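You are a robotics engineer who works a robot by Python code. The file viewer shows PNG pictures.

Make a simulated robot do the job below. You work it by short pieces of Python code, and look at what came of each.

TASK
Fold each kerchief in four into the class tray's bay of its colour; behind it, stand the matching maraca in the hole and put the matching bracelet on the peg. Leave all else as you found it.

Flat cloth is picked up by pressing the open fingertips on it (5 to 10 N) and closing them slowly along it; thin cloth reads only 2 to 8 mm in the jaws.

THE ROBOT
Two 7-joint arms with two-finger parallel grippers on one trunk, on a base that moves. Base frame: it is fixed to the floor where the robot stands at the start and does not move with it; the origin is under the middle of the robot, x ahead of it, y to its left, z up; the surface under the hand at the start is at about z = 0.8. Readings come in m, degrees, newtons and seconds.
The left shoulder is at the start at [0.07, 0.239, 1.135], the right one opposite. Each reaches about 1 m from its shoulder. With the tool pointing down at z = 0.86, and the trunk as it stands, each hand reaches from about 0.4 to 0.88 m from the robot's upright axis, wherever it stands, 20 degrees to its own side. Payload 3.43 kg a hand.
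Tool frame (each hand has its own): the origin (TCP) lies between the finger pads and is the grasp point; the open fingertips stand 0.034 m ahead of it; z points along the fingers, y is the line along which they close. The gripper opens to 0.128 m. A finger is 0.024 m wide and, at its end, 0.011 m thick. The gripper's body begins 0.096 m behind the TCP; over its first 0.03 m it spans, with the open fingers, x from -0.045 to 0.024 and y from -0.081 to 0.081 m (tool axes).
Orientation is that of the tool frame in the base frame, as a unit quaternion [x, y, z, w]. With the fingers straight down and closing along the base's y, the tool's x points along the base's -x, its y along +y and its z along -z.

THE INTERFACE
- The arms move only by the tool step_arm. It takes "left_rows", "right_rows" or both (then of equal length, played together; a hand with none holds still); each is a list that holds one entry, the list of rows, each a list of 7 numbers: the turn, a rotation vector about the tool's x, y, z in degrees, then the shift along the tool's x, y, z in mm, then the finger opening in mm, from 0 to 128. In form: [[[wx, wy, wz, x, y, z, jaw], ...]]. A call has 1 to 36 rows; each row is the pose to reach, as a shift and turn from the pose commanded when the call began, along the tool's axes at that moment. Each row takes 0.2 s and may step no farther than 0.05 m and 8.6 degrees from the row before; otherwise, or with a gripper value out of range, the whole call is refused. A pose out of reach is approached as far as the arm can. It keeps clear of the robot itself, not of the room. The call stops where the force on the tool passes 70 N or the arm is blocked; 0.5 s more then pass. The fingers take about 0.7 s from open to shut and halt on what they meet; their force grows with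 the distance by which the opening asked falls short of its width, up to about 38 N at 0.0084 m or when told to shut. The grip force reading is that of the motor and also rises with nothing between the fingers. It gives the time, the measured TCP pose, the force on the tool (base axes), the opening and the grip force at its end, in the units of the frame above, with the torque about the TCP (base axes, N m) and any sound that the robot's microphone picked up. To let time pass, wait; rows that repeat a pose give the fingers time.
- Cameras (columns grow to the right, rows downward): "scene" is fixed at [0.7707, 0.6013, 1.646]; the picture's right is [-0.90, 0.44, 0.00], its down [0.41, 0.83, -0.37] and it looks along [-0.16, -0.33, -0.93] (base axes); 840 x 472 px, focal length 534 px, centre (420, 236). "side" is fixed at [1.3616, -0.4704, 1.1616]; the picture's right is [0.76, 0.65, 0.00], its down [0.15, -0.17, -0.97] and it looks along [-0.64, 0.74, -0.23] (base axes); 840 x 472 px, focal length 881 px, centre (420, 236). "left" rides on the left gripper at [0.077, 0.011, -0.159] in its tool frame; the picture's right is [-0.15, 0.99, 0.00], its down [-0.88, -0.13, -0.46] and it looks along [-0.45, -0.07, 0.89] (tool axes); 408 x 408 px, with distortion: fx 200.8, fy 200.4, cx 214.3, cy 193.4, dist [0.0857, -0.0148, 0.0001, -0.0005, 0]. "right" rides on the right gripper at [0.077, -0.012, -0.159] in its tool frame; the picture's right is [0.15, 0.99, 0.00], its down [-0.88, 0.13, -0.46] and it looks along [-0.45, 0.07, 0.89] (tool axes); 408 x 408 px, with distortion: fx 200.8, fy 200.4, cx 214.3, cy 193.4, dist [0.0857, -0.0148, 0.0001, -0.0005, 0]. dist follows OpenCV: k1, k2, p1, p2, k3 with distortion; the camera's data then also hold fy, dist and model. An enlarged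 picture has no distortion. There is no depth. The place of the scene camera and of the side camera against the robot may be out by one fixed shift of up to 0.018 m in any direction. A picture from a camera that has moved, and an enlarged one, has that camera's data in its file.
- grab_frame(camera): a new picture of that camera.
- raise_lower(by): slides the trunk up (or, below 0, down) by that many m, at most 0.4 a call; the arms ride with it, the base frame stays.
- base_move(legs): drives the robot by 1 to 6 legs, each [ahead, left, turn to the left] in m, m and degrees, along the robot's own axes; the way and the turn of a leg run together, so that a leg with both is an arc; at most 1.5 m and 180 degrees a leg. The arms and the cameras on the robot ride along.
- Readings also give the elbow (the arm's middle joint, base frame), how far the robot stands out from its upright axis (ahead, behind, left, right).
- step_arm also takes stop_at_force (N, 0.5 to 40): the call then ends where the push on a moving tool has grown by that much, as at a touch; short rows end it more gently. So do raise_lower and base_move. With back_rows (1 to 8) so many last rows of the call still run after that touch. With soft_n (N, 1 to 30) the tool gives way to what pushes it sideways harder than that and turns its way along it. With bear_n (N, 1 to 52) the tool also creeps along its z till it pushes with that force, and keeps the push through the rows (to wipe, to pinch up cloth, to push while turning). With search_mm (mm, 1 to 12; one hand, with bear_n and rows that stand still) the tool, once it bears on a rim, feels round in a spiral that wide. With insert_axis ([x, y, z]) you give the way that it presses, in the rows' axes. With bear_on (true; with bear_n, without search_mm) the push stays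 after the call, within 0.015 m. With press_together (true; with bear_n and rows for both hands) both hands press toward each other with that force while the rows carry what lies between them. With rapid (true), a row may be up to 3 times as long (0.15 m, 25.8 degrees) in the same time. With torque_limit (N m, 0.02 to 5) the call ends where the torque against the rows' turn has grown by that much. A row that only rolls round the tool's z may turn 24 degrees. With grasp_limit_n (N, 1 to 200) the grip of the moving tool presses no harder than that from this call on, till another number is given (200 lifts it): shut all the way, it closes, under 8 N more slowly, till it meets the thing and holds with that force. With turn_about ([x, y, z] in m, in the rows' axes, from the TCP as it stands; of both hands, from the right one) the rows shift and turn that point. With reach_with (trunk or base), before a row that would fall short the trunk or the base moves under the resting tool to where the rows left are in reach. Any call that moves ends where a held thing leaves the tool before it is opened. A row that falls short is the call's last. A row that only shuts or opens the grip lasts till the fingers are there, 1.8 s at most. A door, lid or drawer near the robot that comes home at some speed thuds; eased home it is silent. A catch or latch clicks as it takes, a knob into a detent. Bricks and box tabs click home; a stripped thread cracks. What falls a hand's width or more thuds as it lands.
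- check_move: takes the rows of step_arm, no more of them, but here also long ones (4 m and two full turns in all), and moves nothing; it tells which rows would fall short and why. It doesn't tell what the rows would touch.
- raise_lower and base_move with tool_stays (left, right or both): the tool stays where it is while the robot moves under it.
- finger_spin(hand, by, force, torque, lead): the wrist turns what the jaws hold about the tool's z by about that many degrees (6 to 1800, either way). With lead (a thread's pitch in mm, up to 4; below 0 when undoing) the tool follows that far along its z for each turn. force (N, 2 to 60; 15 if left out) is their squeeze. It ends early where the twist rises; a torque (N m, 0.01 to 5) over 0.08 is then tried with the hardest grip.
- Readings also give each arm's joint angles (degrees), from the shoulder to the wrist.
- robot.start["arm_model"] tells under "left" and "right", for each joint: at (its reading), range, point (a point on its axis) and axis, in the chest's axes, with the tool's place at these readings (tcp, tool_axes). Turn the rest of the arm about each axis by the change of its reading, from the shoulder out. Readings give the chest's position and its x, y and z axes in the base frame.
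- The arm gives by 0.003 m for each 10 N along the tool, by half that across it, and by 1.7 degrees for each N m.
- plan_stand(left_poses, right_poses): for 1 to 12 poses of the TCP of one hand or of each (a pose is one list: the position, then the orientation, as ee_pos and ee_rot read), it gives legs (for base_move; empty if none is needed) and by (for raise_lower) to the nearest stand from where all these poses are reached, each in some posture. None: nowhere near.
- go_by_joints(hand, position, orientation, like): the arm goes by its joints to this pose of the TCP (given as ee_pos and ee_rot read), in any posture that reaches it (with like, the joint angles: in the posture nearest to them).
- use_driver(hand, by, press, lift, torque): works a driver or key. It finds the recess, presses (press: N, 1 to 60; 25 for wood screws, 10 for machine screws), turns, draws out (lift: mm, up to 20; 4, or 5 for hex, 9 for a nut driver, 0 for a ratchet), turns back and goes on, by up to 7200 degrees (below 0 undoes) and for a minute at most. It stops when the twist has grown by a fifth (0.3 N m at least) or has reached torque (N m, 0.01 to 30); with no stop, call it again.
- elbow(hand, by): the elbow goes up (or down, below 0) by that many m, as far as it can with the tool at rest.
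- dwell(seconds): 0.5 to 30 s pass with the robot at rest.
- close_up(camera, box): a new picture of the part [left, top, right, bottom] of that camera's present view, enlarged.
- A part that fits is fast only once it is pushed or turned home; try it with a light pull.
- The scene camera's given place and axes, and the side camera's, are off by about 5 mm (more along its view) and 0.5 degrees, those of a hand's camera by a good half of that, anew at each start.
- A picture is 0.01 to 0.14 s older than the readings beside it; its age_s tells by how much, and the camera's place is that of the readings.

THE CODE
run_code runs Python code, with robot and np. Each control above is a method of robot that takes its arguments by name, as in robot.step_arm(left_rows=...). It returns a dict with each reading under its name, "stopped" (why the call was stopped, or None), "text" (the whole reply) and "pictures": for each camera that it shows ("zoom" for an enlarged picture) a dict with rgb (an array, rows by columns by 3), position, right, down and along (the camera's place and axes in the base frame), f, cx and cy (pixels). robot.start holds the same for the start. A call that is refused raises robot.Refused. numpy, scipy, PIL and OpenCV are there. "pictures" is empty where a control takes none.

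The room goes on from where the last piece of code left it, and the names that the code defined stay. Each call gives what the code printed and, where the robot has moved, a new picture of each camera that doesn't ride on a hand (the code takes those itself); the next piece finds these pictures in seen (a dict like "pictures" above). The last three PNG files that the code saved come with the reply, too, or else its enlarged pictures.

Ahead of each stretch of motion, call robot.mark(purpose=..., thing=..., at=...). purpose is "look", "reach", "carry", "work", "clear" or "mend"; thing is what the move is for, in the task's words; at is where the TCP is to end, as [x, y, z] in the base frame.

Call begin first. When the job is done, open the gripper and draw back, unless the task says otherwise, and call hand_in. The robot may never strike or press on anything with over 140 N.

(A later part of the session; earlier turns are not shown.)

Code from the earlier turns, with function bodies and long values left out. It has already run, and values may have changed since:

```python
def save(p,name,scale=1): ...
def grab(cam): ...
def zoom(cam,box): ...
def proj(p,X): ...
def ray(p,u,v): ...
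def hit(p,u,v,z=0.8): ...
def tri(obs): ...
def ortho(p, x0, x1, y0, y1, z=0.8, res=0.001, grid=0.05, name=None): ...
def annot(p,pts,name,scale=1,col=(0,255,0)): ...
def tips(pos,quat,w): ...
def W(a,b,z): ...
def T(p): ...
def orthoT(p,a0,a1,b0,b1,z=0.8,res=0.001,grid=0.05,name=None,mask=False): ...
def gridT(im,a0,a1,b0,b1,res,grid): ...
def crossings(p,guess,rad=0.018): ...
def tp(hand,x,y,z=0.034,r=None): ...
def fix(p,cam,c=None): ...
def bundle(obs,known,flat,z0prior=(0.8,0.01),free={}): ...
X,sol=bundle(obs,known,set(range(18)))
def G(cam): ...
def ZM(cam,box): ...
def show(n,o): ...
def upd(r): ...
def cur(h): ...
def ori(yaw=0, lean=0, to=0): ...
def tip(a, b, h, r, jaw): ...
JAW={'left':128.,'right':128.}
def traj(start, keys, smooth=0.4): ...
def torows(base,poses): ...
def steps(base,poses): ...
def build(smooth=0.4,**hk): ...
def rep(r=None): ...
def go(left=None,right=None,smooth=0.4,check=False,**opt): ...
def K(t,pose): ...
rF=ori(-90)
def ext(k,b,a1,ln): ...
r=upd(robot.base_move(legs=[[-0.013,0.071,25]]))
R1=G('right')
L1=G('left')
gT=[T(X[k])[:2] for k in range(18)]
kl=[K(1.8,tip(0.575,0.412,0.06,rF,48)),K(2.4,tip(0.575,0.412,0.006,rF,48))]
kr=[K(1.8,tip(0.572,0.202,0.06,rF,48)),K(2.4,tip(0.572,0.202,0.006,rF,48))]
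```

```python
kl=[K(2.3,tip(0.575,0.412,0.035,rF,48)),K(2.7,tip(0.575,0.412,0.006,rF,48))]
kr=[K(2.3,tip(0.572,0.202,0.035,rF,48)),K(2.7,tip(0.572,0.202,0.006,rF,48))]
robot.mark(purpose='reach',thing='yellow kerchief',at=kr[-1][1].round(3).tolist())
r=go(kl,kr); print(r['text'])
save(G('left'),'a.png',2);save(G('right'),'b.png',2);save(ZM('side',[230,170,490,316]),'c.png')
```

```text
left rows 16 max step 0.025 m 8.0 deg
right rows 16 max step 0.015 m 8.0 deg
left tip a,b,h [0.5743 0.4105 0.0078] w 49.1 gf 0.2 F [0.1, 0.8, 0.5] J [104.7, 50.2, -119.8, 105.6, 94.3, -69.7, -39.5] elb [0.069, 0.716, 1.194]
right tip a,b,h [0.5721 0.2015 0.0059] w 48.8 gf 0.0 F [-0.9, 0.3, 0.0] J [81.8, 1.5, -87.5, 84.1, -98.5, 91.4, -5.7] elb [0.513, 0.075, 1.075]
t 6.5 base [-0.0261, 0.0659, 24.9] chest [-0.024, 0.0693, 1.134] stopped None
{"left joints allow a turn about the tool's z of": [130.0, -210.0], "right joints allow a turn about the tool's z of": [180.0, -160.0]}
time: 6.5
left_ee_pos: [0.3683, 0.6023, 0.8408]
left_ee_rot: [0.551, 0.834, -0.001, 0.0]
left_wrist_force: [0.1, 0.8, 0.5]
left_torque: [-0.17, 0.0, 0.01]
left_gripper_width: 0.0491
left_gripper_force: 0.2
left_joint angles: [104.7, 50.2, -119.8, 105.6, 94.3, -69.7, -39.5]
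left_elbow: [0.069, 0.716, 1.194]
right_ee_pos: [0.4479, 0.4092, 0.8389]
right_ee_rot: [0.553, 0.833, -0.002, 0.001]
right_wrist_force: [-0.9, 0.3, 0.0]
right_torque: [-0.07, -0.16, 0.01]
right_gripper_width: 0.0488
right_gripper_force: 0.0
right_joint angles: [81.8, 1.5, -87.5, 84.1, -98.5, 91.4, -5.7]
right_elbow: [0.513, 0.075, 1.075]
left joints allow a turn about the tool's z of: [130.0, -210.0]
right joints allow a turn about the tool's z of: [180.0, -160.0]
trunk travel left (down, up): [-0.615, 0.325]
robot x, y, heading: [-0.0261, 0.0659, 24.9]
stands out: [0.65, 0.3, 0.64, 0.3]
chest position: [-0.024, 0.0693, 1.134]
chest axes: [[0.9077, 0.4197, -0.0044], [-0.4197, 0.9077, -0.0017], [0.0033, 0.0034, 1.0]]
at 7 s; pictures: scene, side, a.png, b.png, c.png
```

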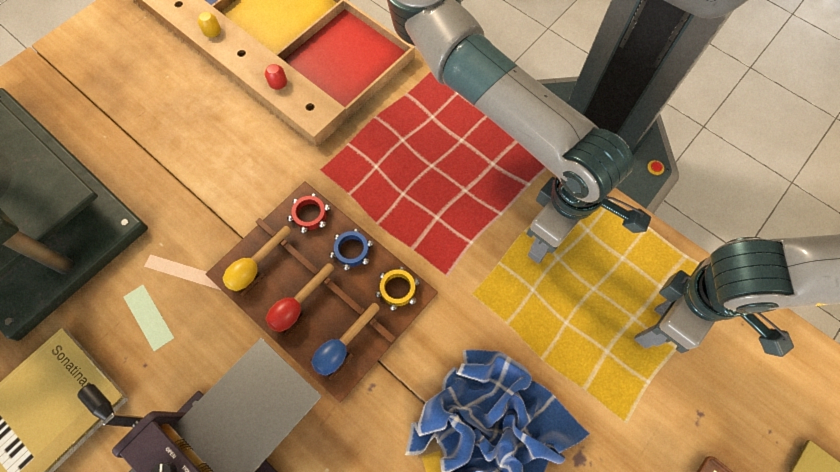

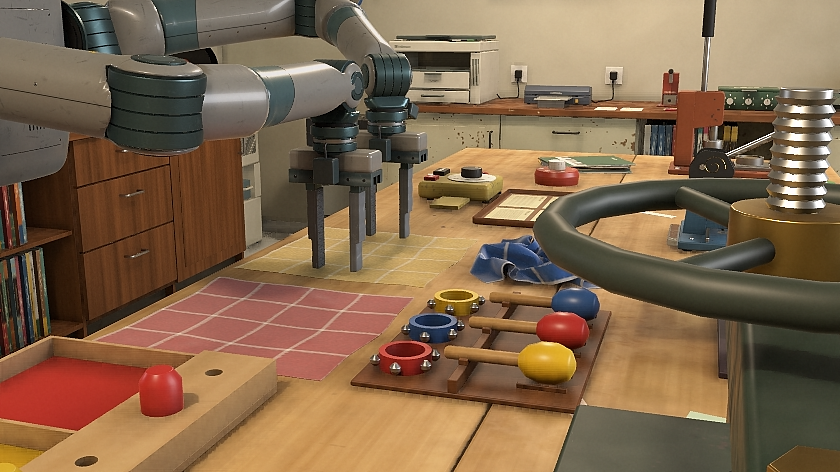

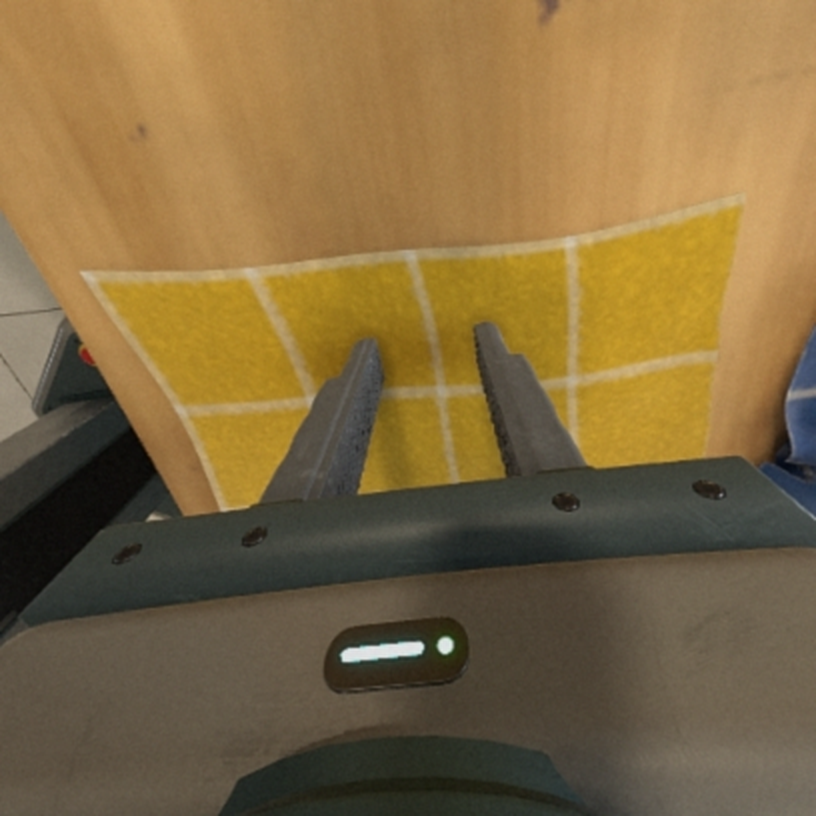

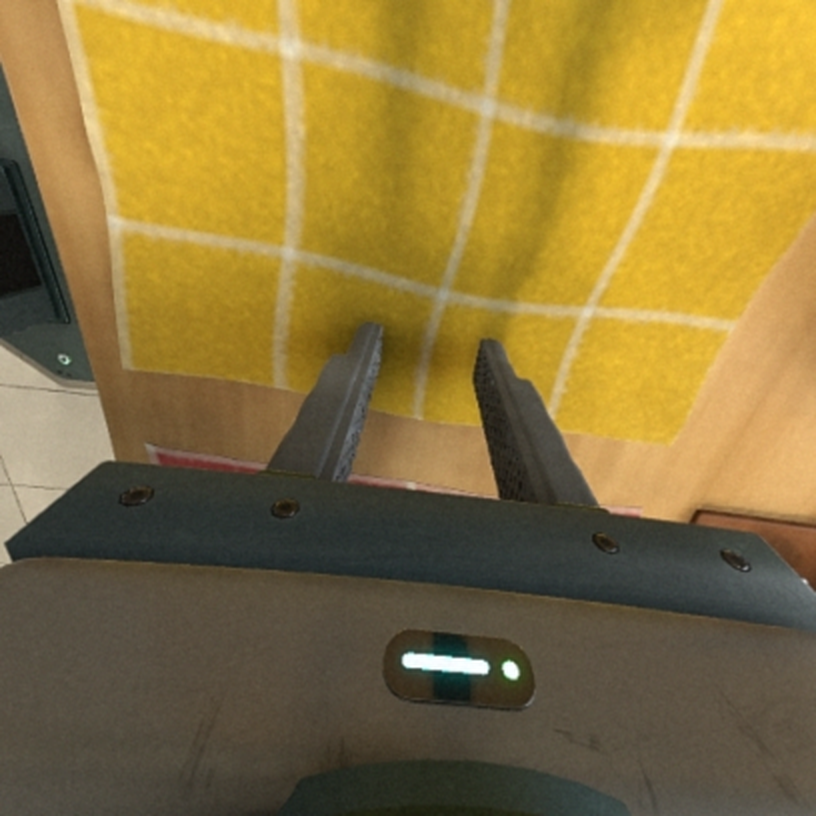

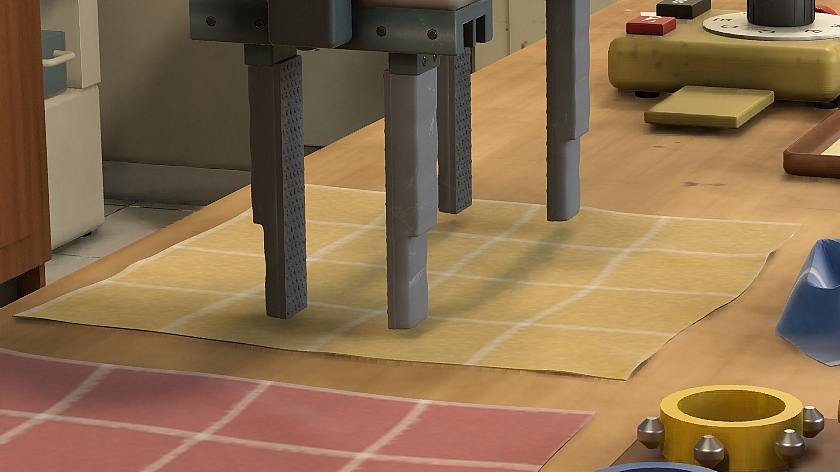

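```python
def pinch(hands,n=7,wait=5,step=5,**opt):
    kw={}
    w0=max(JAW[h] for h in hands); m=int(np.ceil((w0-8)/step))
    for h in hands:
        js=[JAW[h]]*wait+list(np.linspace(JAW[h],8,m+1)[1:])+[0,0]
        kw[h+'_rows']=[[[0,0,0,0,0,0,float(j)] for j in js]]
    r=upd(robot.step_arm(**kw,bear_n=n,**opt))
    for h in hands: JAW[h]=0.
    rep(r);return r
robot.mark(purpose='work',thing='yellow kerchief',at=tip(0.572,0.202,0.0,rF,0)[0].round(3).tolist())
r=pinch(['left','right'])
save(G('left'),'a.png',2);save(G('right'),'b.png',2);save(ZM('side',[230,170,490,316]),'c.png')
```

```text
left tip a,b,h [0.5747 0.4102 0.0015] w 1.9 gf 38.4 F [-0.7, 0.0, 7.1] J [103.6, 50.1, -119.5, 105.2, 93.6, -69.3, -39.6] elb [0.07, 0.717, 1.189]
right tip a,b,h [0.5715 0.2018 0.002 ] w 1.9 gf 20.7 F [-0.8, -1.2, 6.6] J [81.5, 1.5, -87.8, 83.9, -98.8, 91.0, -5.9] elb [0.512, 0.075, 1.072]
t 20.7 base [-0.0261, 0.0659, 24.9] chest [-0.0251, 0.0683, 1.1341] stopped None
{'left_mean force': [-0.53, 0.3, 6.79], 'right_mean force': [-0.61, -0.98, 6.69], "left joints allow a turn about the tool's z of": [130.0, -210.0], "right joints allow a turn about the tool's z of": [190.0, -160.0]}
at 21 s; pictures: scene, side, a.png, b.png, c.png
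```

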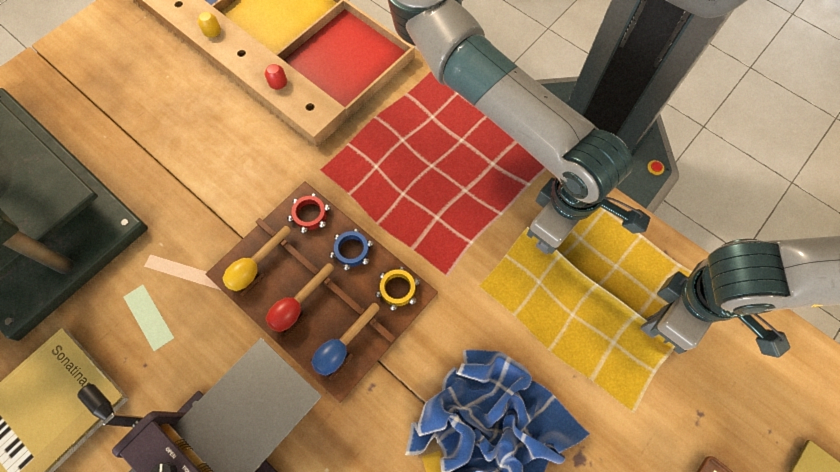

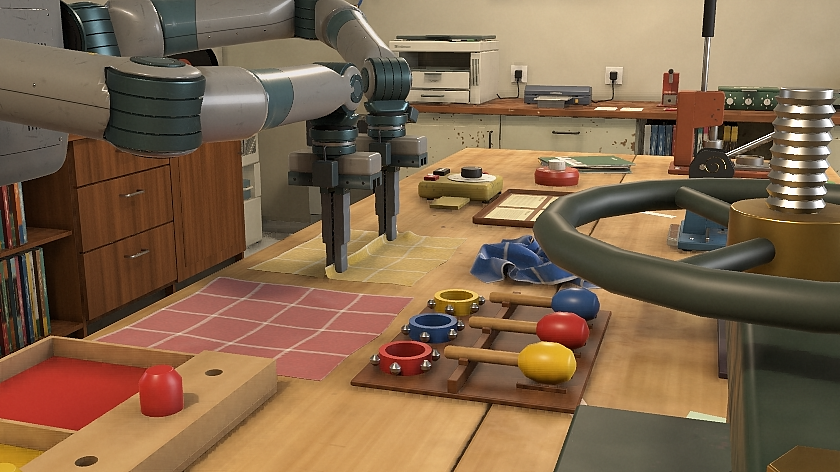

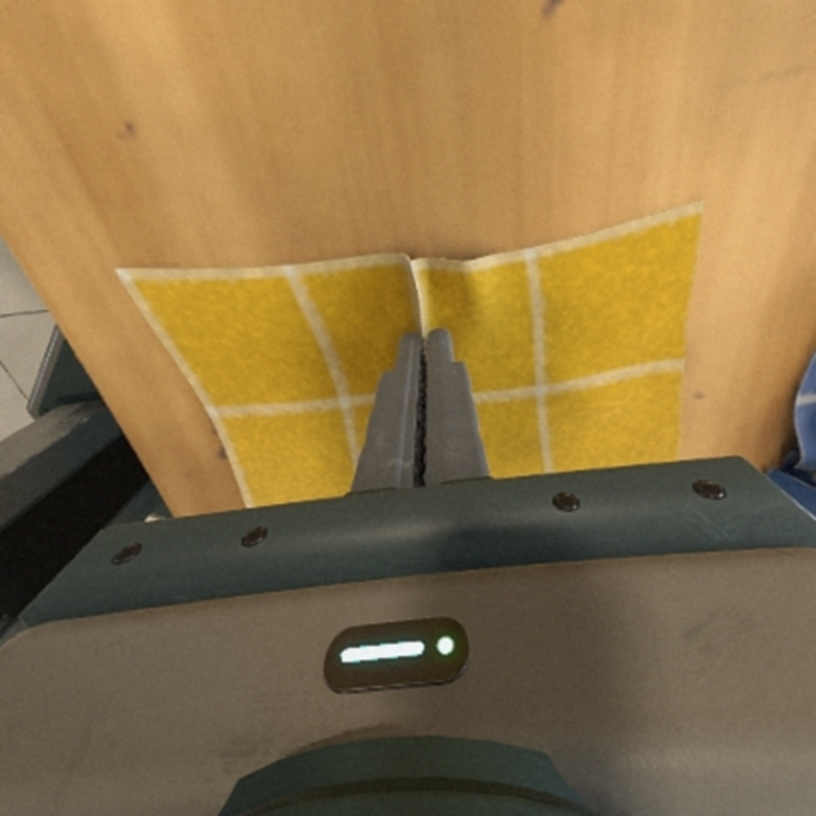

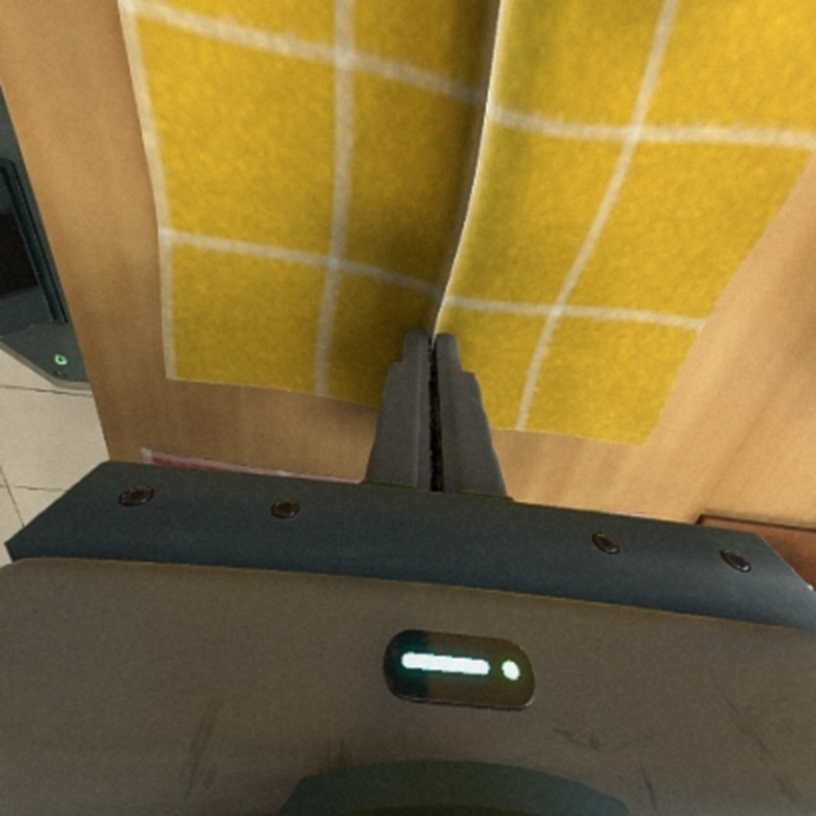

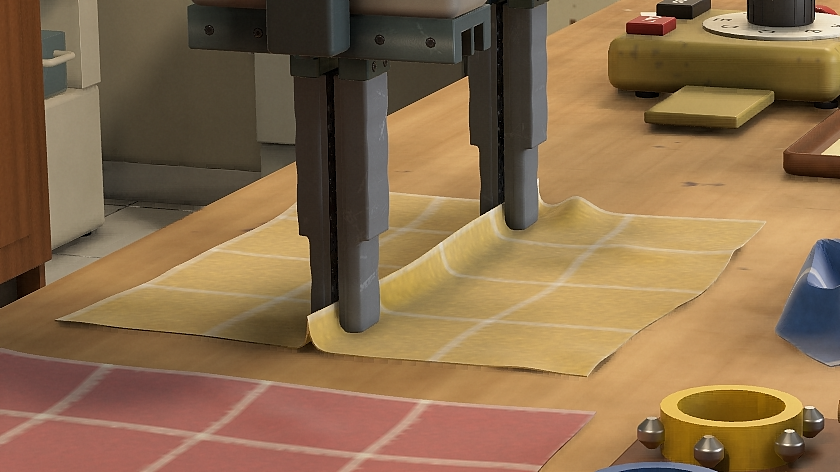

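```python
kl=[K(0.3,tip(0.577,0.4105,0.02,rF,0)),K(1.6,tip(0.675,0.4105,0.148,rF,0))]
kr=[K(0.3,tip(0.574,0.2015,0.02,rF,0)),K(1.6,tip(0.675,0.2015,0.148,rF,0))]
robot.mark(purpose='work',thing='yellow kerchief',at=kr[-1][1].round(3).tolist())
r=go(kl,kr)
save(G('left'),'a.png',2);save(ZM('scene',[440,180,760,400]),'b.png');save(ZM('side',[260,130,580,310]),'c.png')
```

```text
left rows 10 max step 0.025 m 0.1 deg
right rows 10 max step 0.025 m 0.1 deg
left tip a,b,h [0.6737 0.4099 0.1454] w 1.8 gf 37.7 F [0.3, -1.1, -0.3] J [111.6, 40.7, -113.6, 83.3, 106.7, -83.2, -53.5] elb [0.122, 0.682, 1.249]
right tip a,b,h [0.6749 0.1998 0.1447] w 1.9 gf 19.6 F [-0.9, 0.8, 0.2] J [93.7, -4.0, -81.6, 59.0, -91.2, 98.6, -24.9] elb [0.495, 0.112, 1.167]
t 24.1 base [-0.0261, 0.0659, 24.9] chest [-0.0235, 0.0695, 1.1342] stopped None
{"left joints allow a turn about the tool's z of": [120.0, -230.0], "right joints allow a turn about the tool's z of": [200.0, -140.0]}
at 25 s; pictures: scene, side, a.png, b.png, c.png
```

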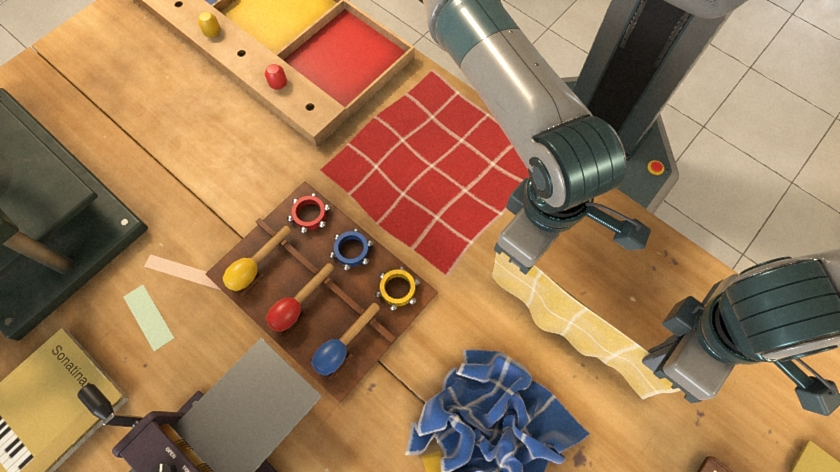

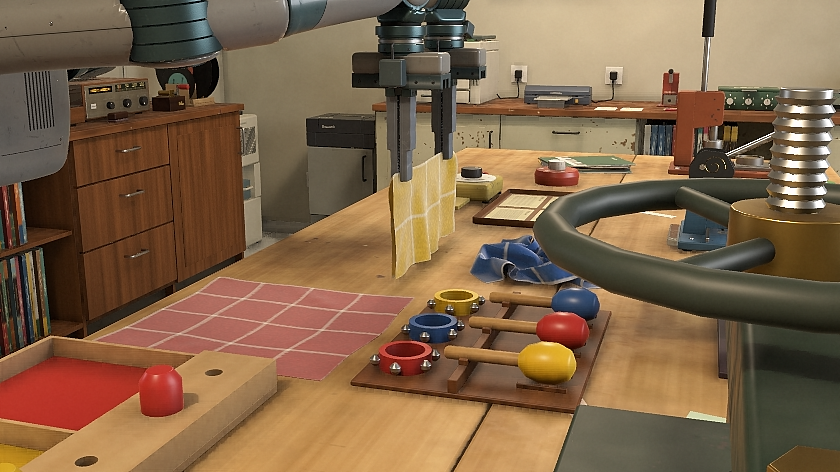

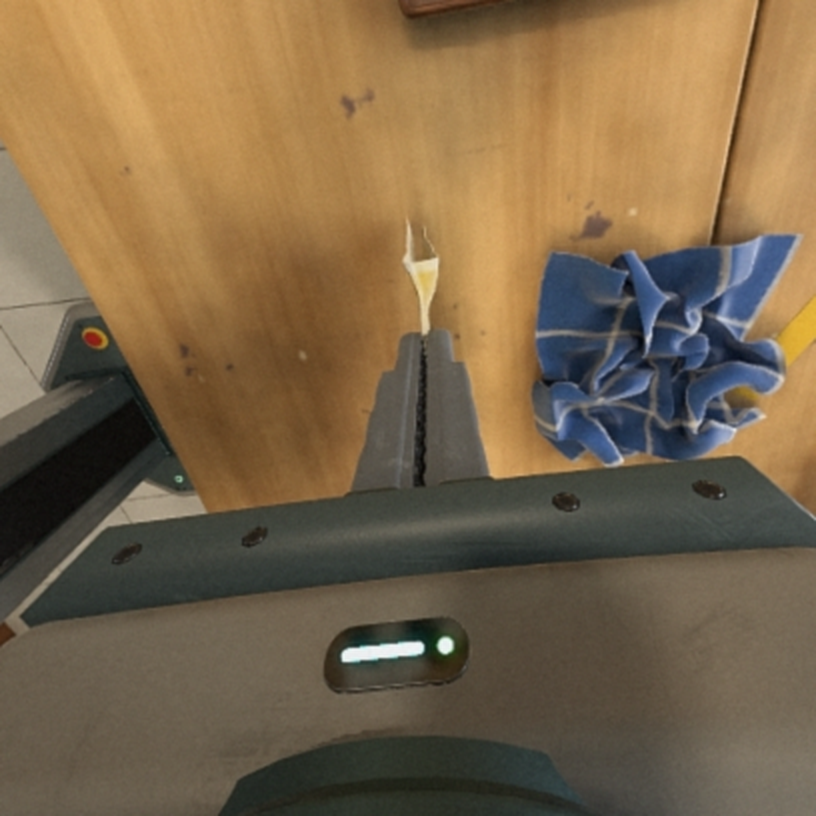

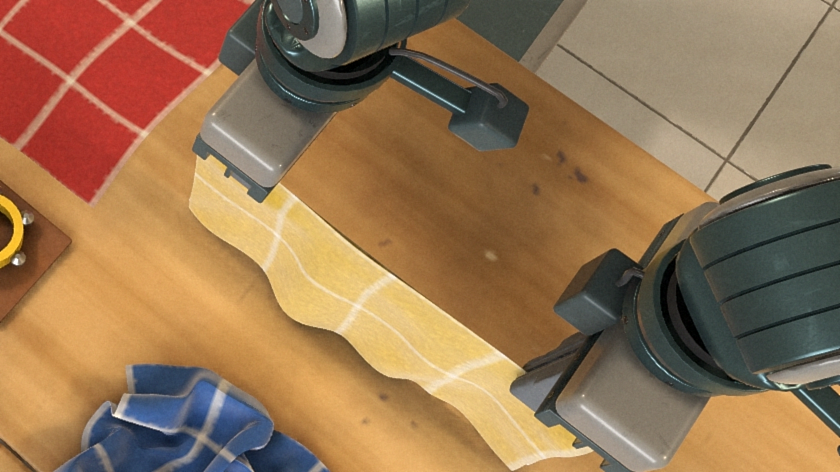

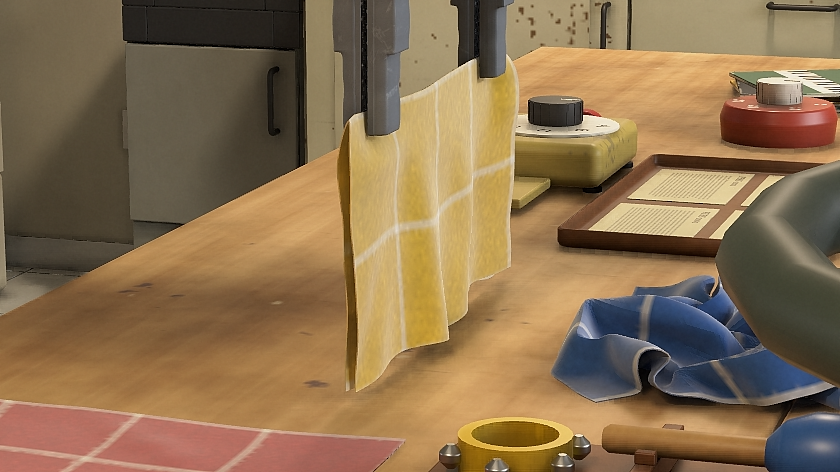

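```python
Lblue=ZM('left',[255,100,408,253]); save(Lblue,'blueL.png',2)
def lay1(b,a0=0.675,a1=0.515,ln=25):
    return [K(0.5,tip(a0-0.028,b,0.122,ori(-90,3,180),0)),K(2.2,tip(a1+0.012,b,0.018,ori(-90,ln,180),0)),K(2.4,tip(a1,b,0.013,ori(-90,ln,180),0))]
kl=lay1(0.4105);kr=lay1(0.2015)
robot.mark(purpose='work',thing='yellow kerchief',at=kr[-1][1].round(3).tolist())
r=go(kl,kr)
save(ZM('scene',[440,180,760,400]),'b.png');save(ZM('side',[230,170,490,316]),'c.png')
```

```text
left rows 14 max step 0.020 m 2.6 deg
right rows 14 max step 0.020 m 2.6 deg
left tip a,b,h [0.5155 0.411  0.0129] w 1.8 gf 37.7 F [1.7, -0.6, -0.9] J [103.1, 65.1, -121.9, 135.9, 53.3, -65.1, -11.4] elb [-0.038, 0.74, 1.168]
right tip a,b,h [0.5141 0.2012 0.0133] w 1.9 gf 20.5 F [-0.4, 1.9, -0.5] J [84.5, 0.3, -97.4, 111.6, -120.9, 94.8, 23.4] elb [0.511, 0.083, 1.092]
t 28.2 base [-0.0261, 0.0659, 24.9] chest [-0.0249, 0.0692, 1.1375] stopped None
{"left joints allow a turn about the tool's z of": [170.0, -190.0], "right joints allow a turn about the tool's z of": [160.0, -210.0]}
at 28 s; pictures: scene, side, blueL.png, b.png, c.png
```

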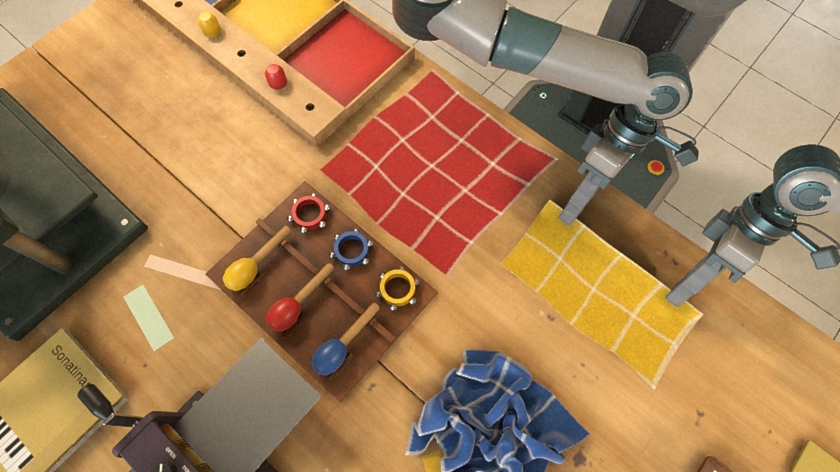

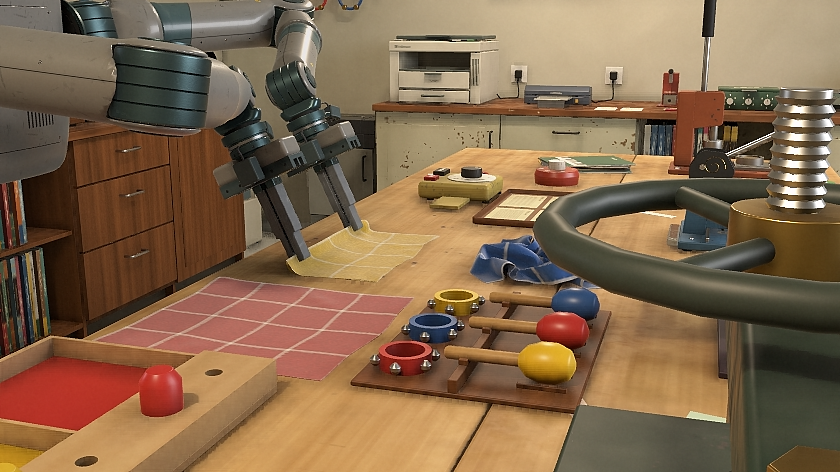

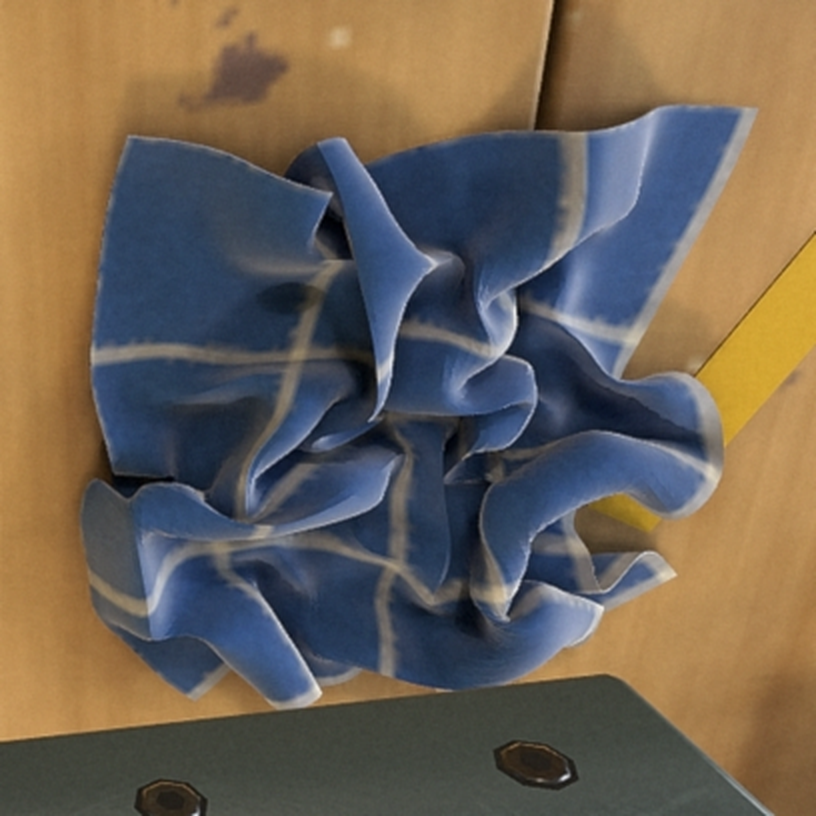

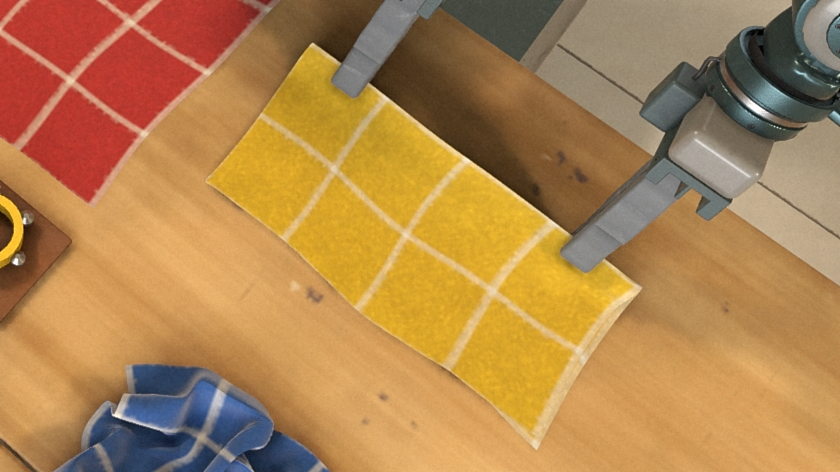

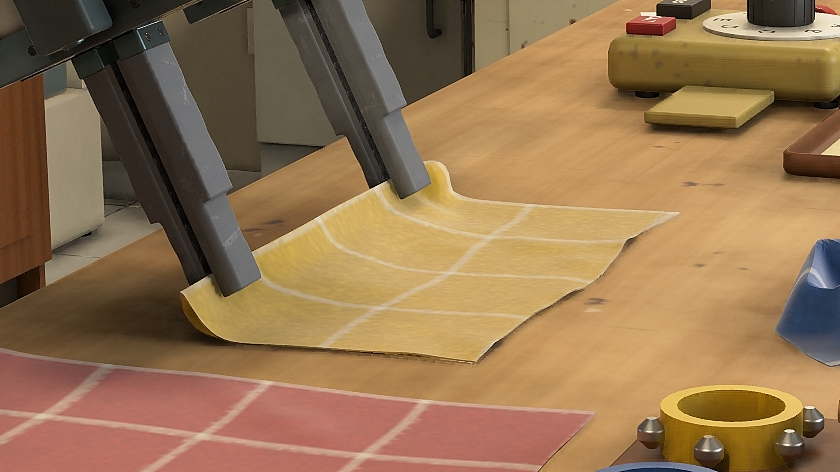

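```python
r25=ori(-90,25,180); r0=ori(0)
kl=[K(0.3,tip(0.513,0.4105,0.013,r25,22)),K(0.9,tip(0.488,0.4105,0.045,ori(-90,20,180),24)),K(2.2,tip(0.52,0.50,0.09,rF,48))]
kr=[K(0.3,tip(0.513,0.2015,0.013,r25,22)),K(0.9,tip(0.488,0.2015,0.045,ori(-90,20,180),24)),K(1.6,tip(0.51,0.225,0.065,ori(-66,12,180),35)),K(3.4,tip(0.565,0.307,0.03,r0,52))]
go(kl,kr,check=True)
robot.mark(purpose='reach',thing='yellow kerchief',at=kr[-1][1].round(3).tolist())
r=go(kl,kr)
orthoT(ZM('scene',[440,180,760,400]),0.42,0.72,0.1,0.52,res=0.0005,name='a.png');orthoT(G('right'),0.42,0.72,0.1,0.52,res=0.0005,name='b.png');save(ZM('side',[230,170,490,316]),'c.png')
```

```text
left rows 19 max step 0.017 m 3.1 deg
right rows 19 max step 0.012 m 7.4 deg
every row is in reach
left rows 19 max step 0.017 m 3.1 deg
right rows 19 max step 0.012 m 7.4 deg
left tip a,b,h [0.5196 0.5004 0.0892] w 47.7 gf 0.1 F [0.6, 0.1, -0.5] J [116.3, 64.9, -119.9, 111.8, 97.8, -80.4, -48.7] elb [-0.048, 0.734, 1.212]
right tip a,b,h [0.565  0.307  0.0297] w 51.2 gf 0.1 F [0.3, -0.6, 0.4] J [87.3, -13.2, -91.6, 67.3, -92.5, 88.1, -97.4] elb [0.453, 0.167, 1.114]
t 32.5 base [-0.0261, 0.0659, 24.9] chest [-0.0249, 0.0702, 1.134] stopped None
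{"left joints allow a turn about the tool's z of": [120.0, -220.0], "right joints allow a turn about the tool's z of": [270.0, -70.0]}
at 33 s; pictures: scene, side, a.png, b.png, c.png
```

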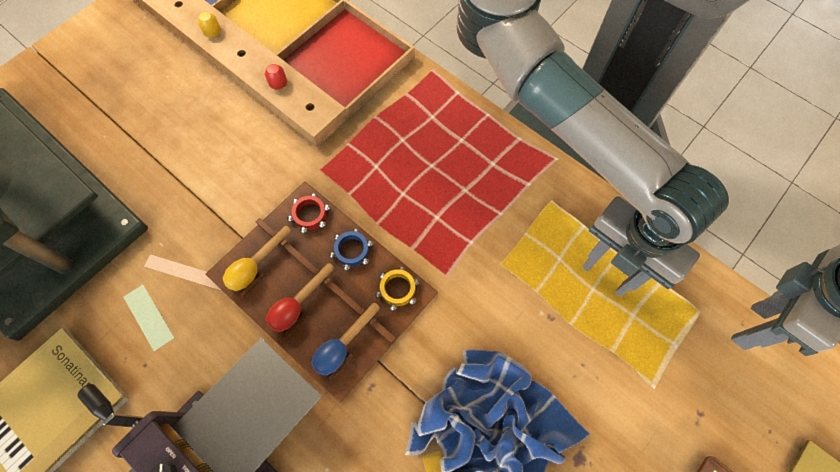

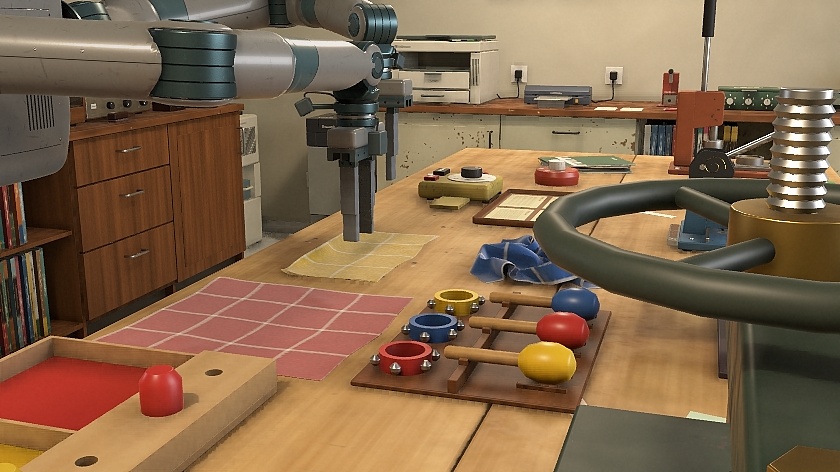

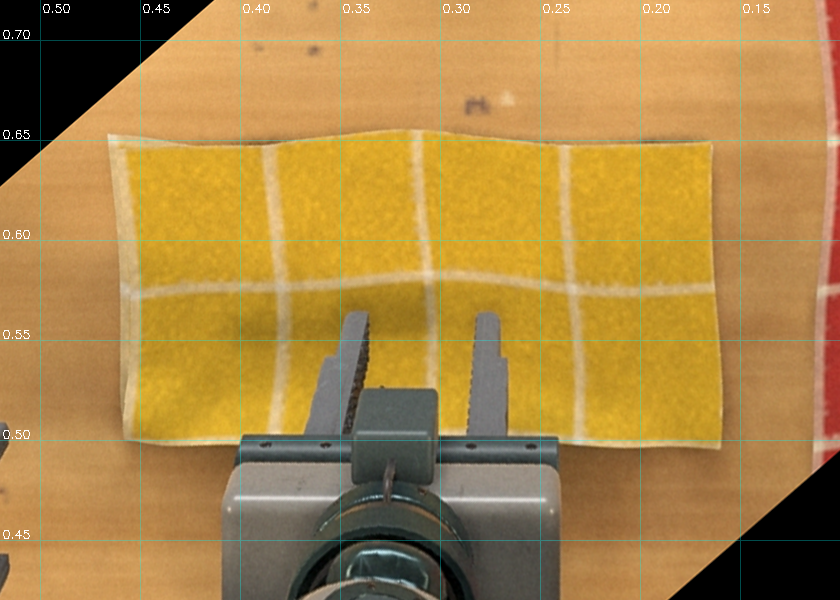

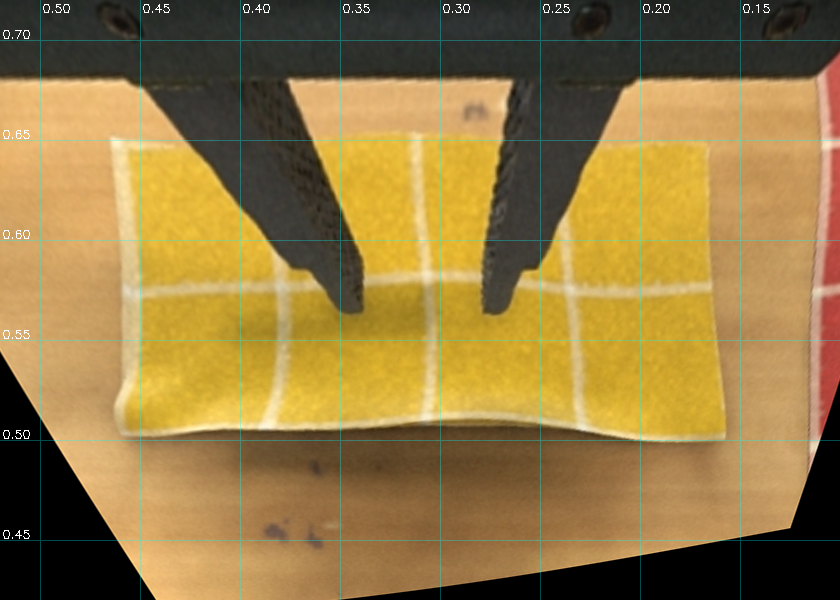

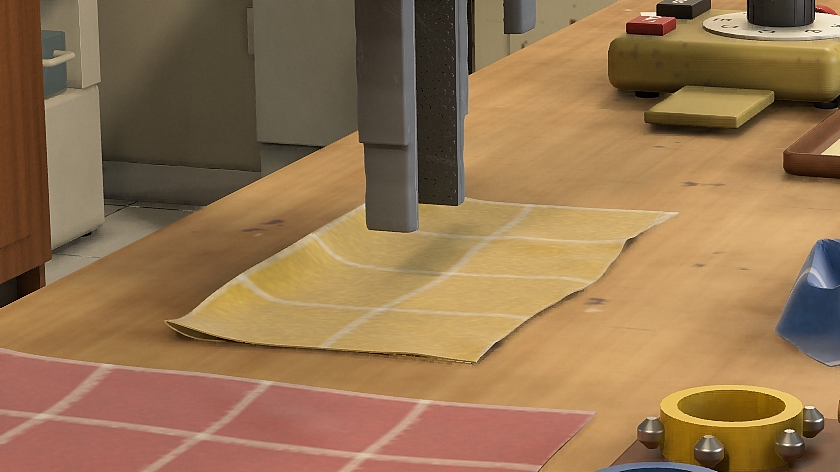

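```python
def pinch2(targets,n=7,down=3,wait=3,step=5.5,**opt):
    # targets: hand -> pose just over the cloth; comes down, bears and closes in one flowing call
    kw={}
    for h,(p,r,j) in targets.items():
        p0,q0,_=cur(h);b=(p0,q0,JAW[h])
        poses=traj(b,[(0.2*(down-1),p,r,j)],0.2) if down else []
        poses+=[(p,r,j)]*wait
        m=int(np.ceil((max(t[2] for t in targets.values())-8)/step))
        js=list(np.linspace(j,8,m+1)[1:])+[0]
        for i,jj in enumerate(js): poses.append((p+r.apply([0.00012*(i+1),0,0]),r,jj))
        poses.append((poses[-1][0],r,0))
        kw[h+'_rows']=[torows(b,poses)]
    r=upd(robot.step_arm(**kw,bear_n=n,**opt))
    for h in targets: JAW[h]=0.
    rep(r);return r
tg=tip(0.575,0.310,0.007,r0,52)
robot.mark(purpose='reach',thing='yellow kerchief',at=tg[0].round(3).tolist())
r=go(right=[K(0.4,tg)],smooth=0.2)
robot.mark(purpose='work',thing='yellow kerchief',at=tip(0.575,0.310,0.002,r0,52)[0].round(3).tolist())
r=pinch2({'right':(cur('right')[0],r0,52)},down=0,wait=5)
save(G('right'),'a.png',2);save(ZM('scene',[440,180,760,400]),'b.png');save(ZM('side',[230,170,490,316]),'c.png')
```

```text
right rows 3 max step 0.013 m 0.2 deg
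left tip a,b,h [0.5195 0.5003 0.0892] w 47.7 gf 0.1 F [0.4, 0.0, -0.6] J [116.3, 65.0, -119.9, 111.8, 97.8, -80.3, -48.7] elb [-0.048, 0.734, 1.211]
right tip a,b,h [0.5757 0.3102 0.0075] w 51.2 gf 0.2 F [-0.2, 0.0, 0.3] J [85.5, -14.1, -92.6, 63.6, -93.4, 86.5, -100.1] elb [0.448, 0.171, 1.101]
t 33.8 base [-0.0261, 0.0659, 24.9] chest [-0.0248, 0.07, 1.134] stopped None
{"right joints allow a turn about the tool's z of": [270.0, -70.0]}
left tip a,b,h [0.5195 0.5002 0.0893] w 47.7 gf 0.1 F [0.6, 0.5, -0.2] J [116.2, 64.9, -119.9, 111.7, 97.8, -80.3, -48.7] elb [-0.047, 0.734, 1.211]
right tip a,b,h [0.5752 0.3101 0.0025] w 1.9 gf 26.0 F [0.4, 0.2, 6.6] J [85.1, -14.0, -92.9, 63.6, -93.6, 86.0, -100.5] elb [0.448, 0.171, 1.098]
t 37.1 base [-0.0261, 0.066, 24.9] chest [-0.0251, 0.0695, 1.134] stopped None
{"right joints allow a turn about the tool's z of": [270.0, -70.0]}
at 37 s; pictures: scene, side, a.png, b.png, c.png
```

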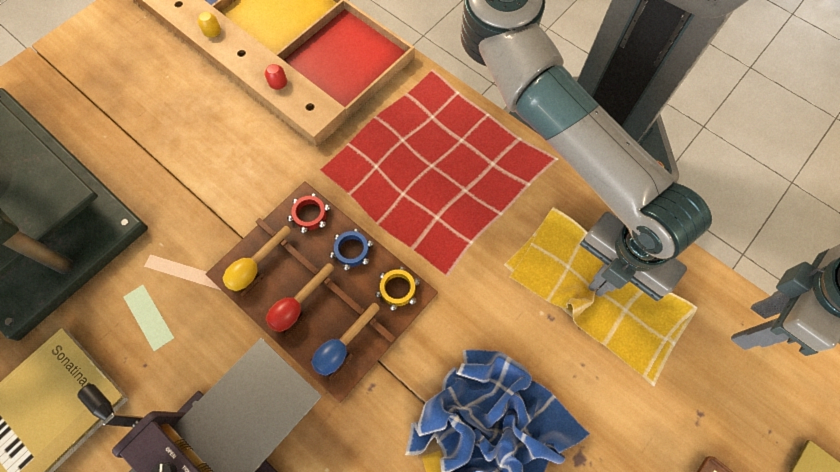

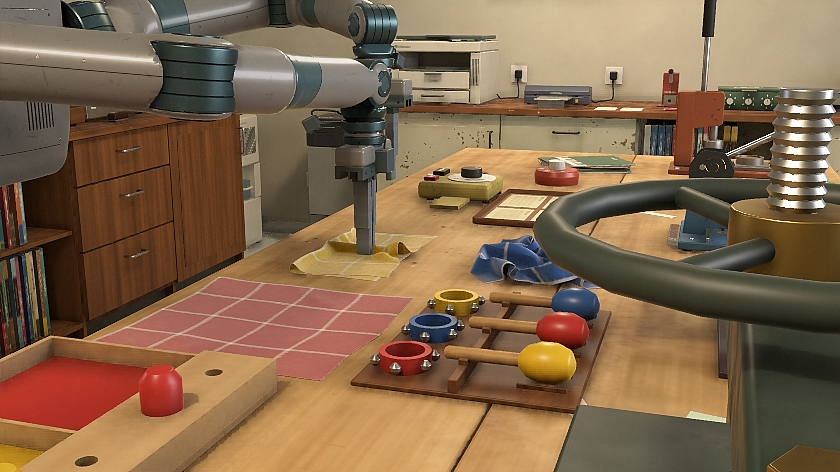

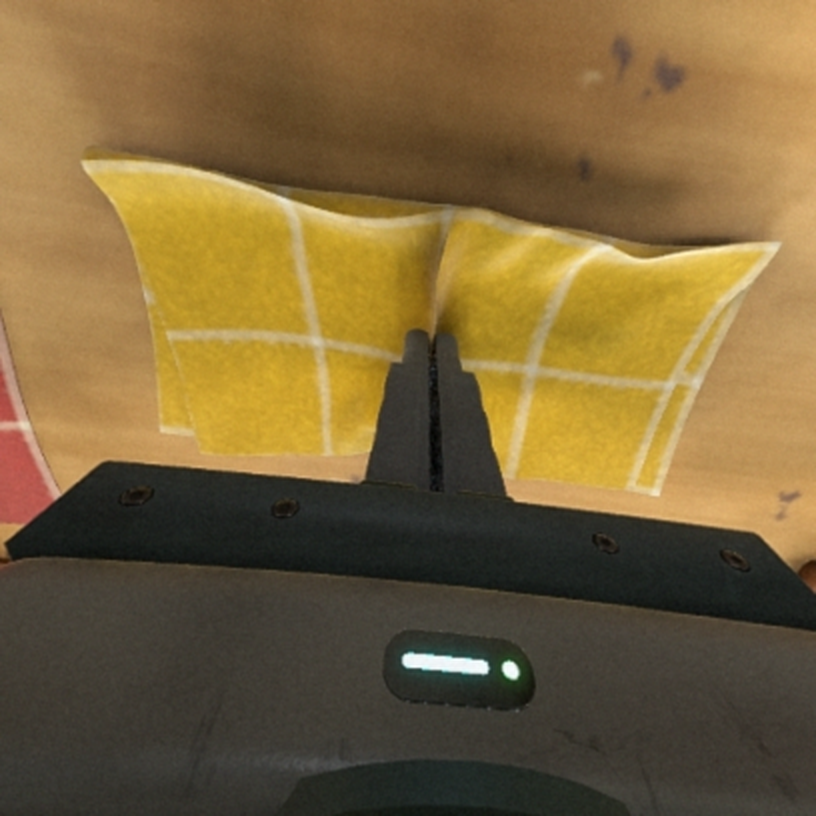

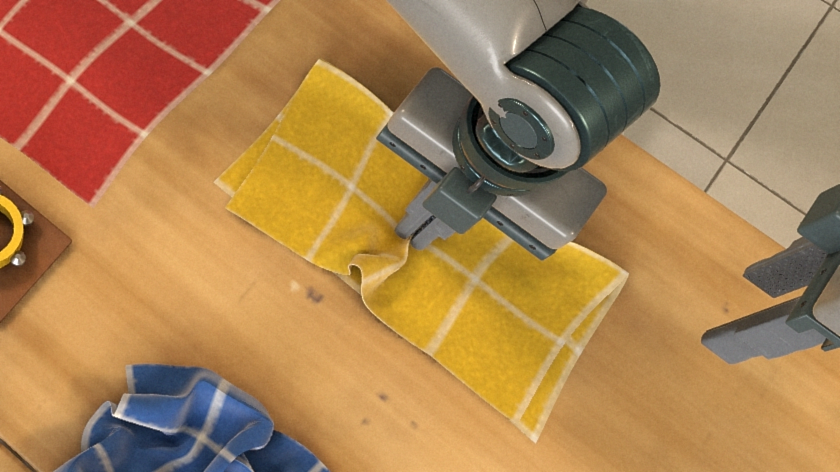

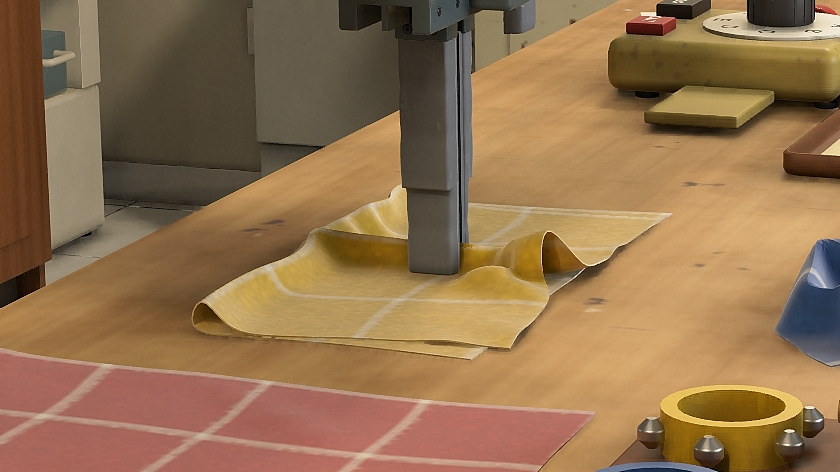

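```python
robot.mark(purpose='mend',thing='yellow kerchief',at=cur('right')[0].round(3).tolist())
js=list(np.linspace(10,52,8))
rows=[[0,0,0,-0.12*(i+1),0,0,float(j)] for i,j in enumerate(js)]
r=upd(robot.step_arm(right_rows=[rows],bear_n=6));JAW['right']=52.;rep(r)
save(G('right'),'a.png',2);save(ZM('scene',[440,180,760,400]),'b.png');save(ZM('side',[230,170,490,316]),'c.png')
```

```text
left tip a,b,h [0.5194 0.5002 0.0894] w 47.7 gf 0.0 F [0.4, 0.1, -0.1] J [116.2, 64.9, -119.9, 111.7, 97.8, -80.3, -48.7] elb [-0.047, 0.734, 1.211]
right tip a,b,h [0.5754 0.3103 0.0024] w 51.5 gf 0.1 F [-0.4, -0.6, 6.4] J [85.1, -14.2, -93.0, 63.3, -93.6, 86.1, -100.7] elb [0.447, 0.172, 1.098]
t 40.7 base [-0.0261, 0.0659, 24.9] chest [-0.0254, 0.0696, 1.134] stopped None
{"right joints allow a turn about the tool's z of": [270.0, -70.0]}
at 41 s; pictures: scene, side, a.png, b.png, c.png
```

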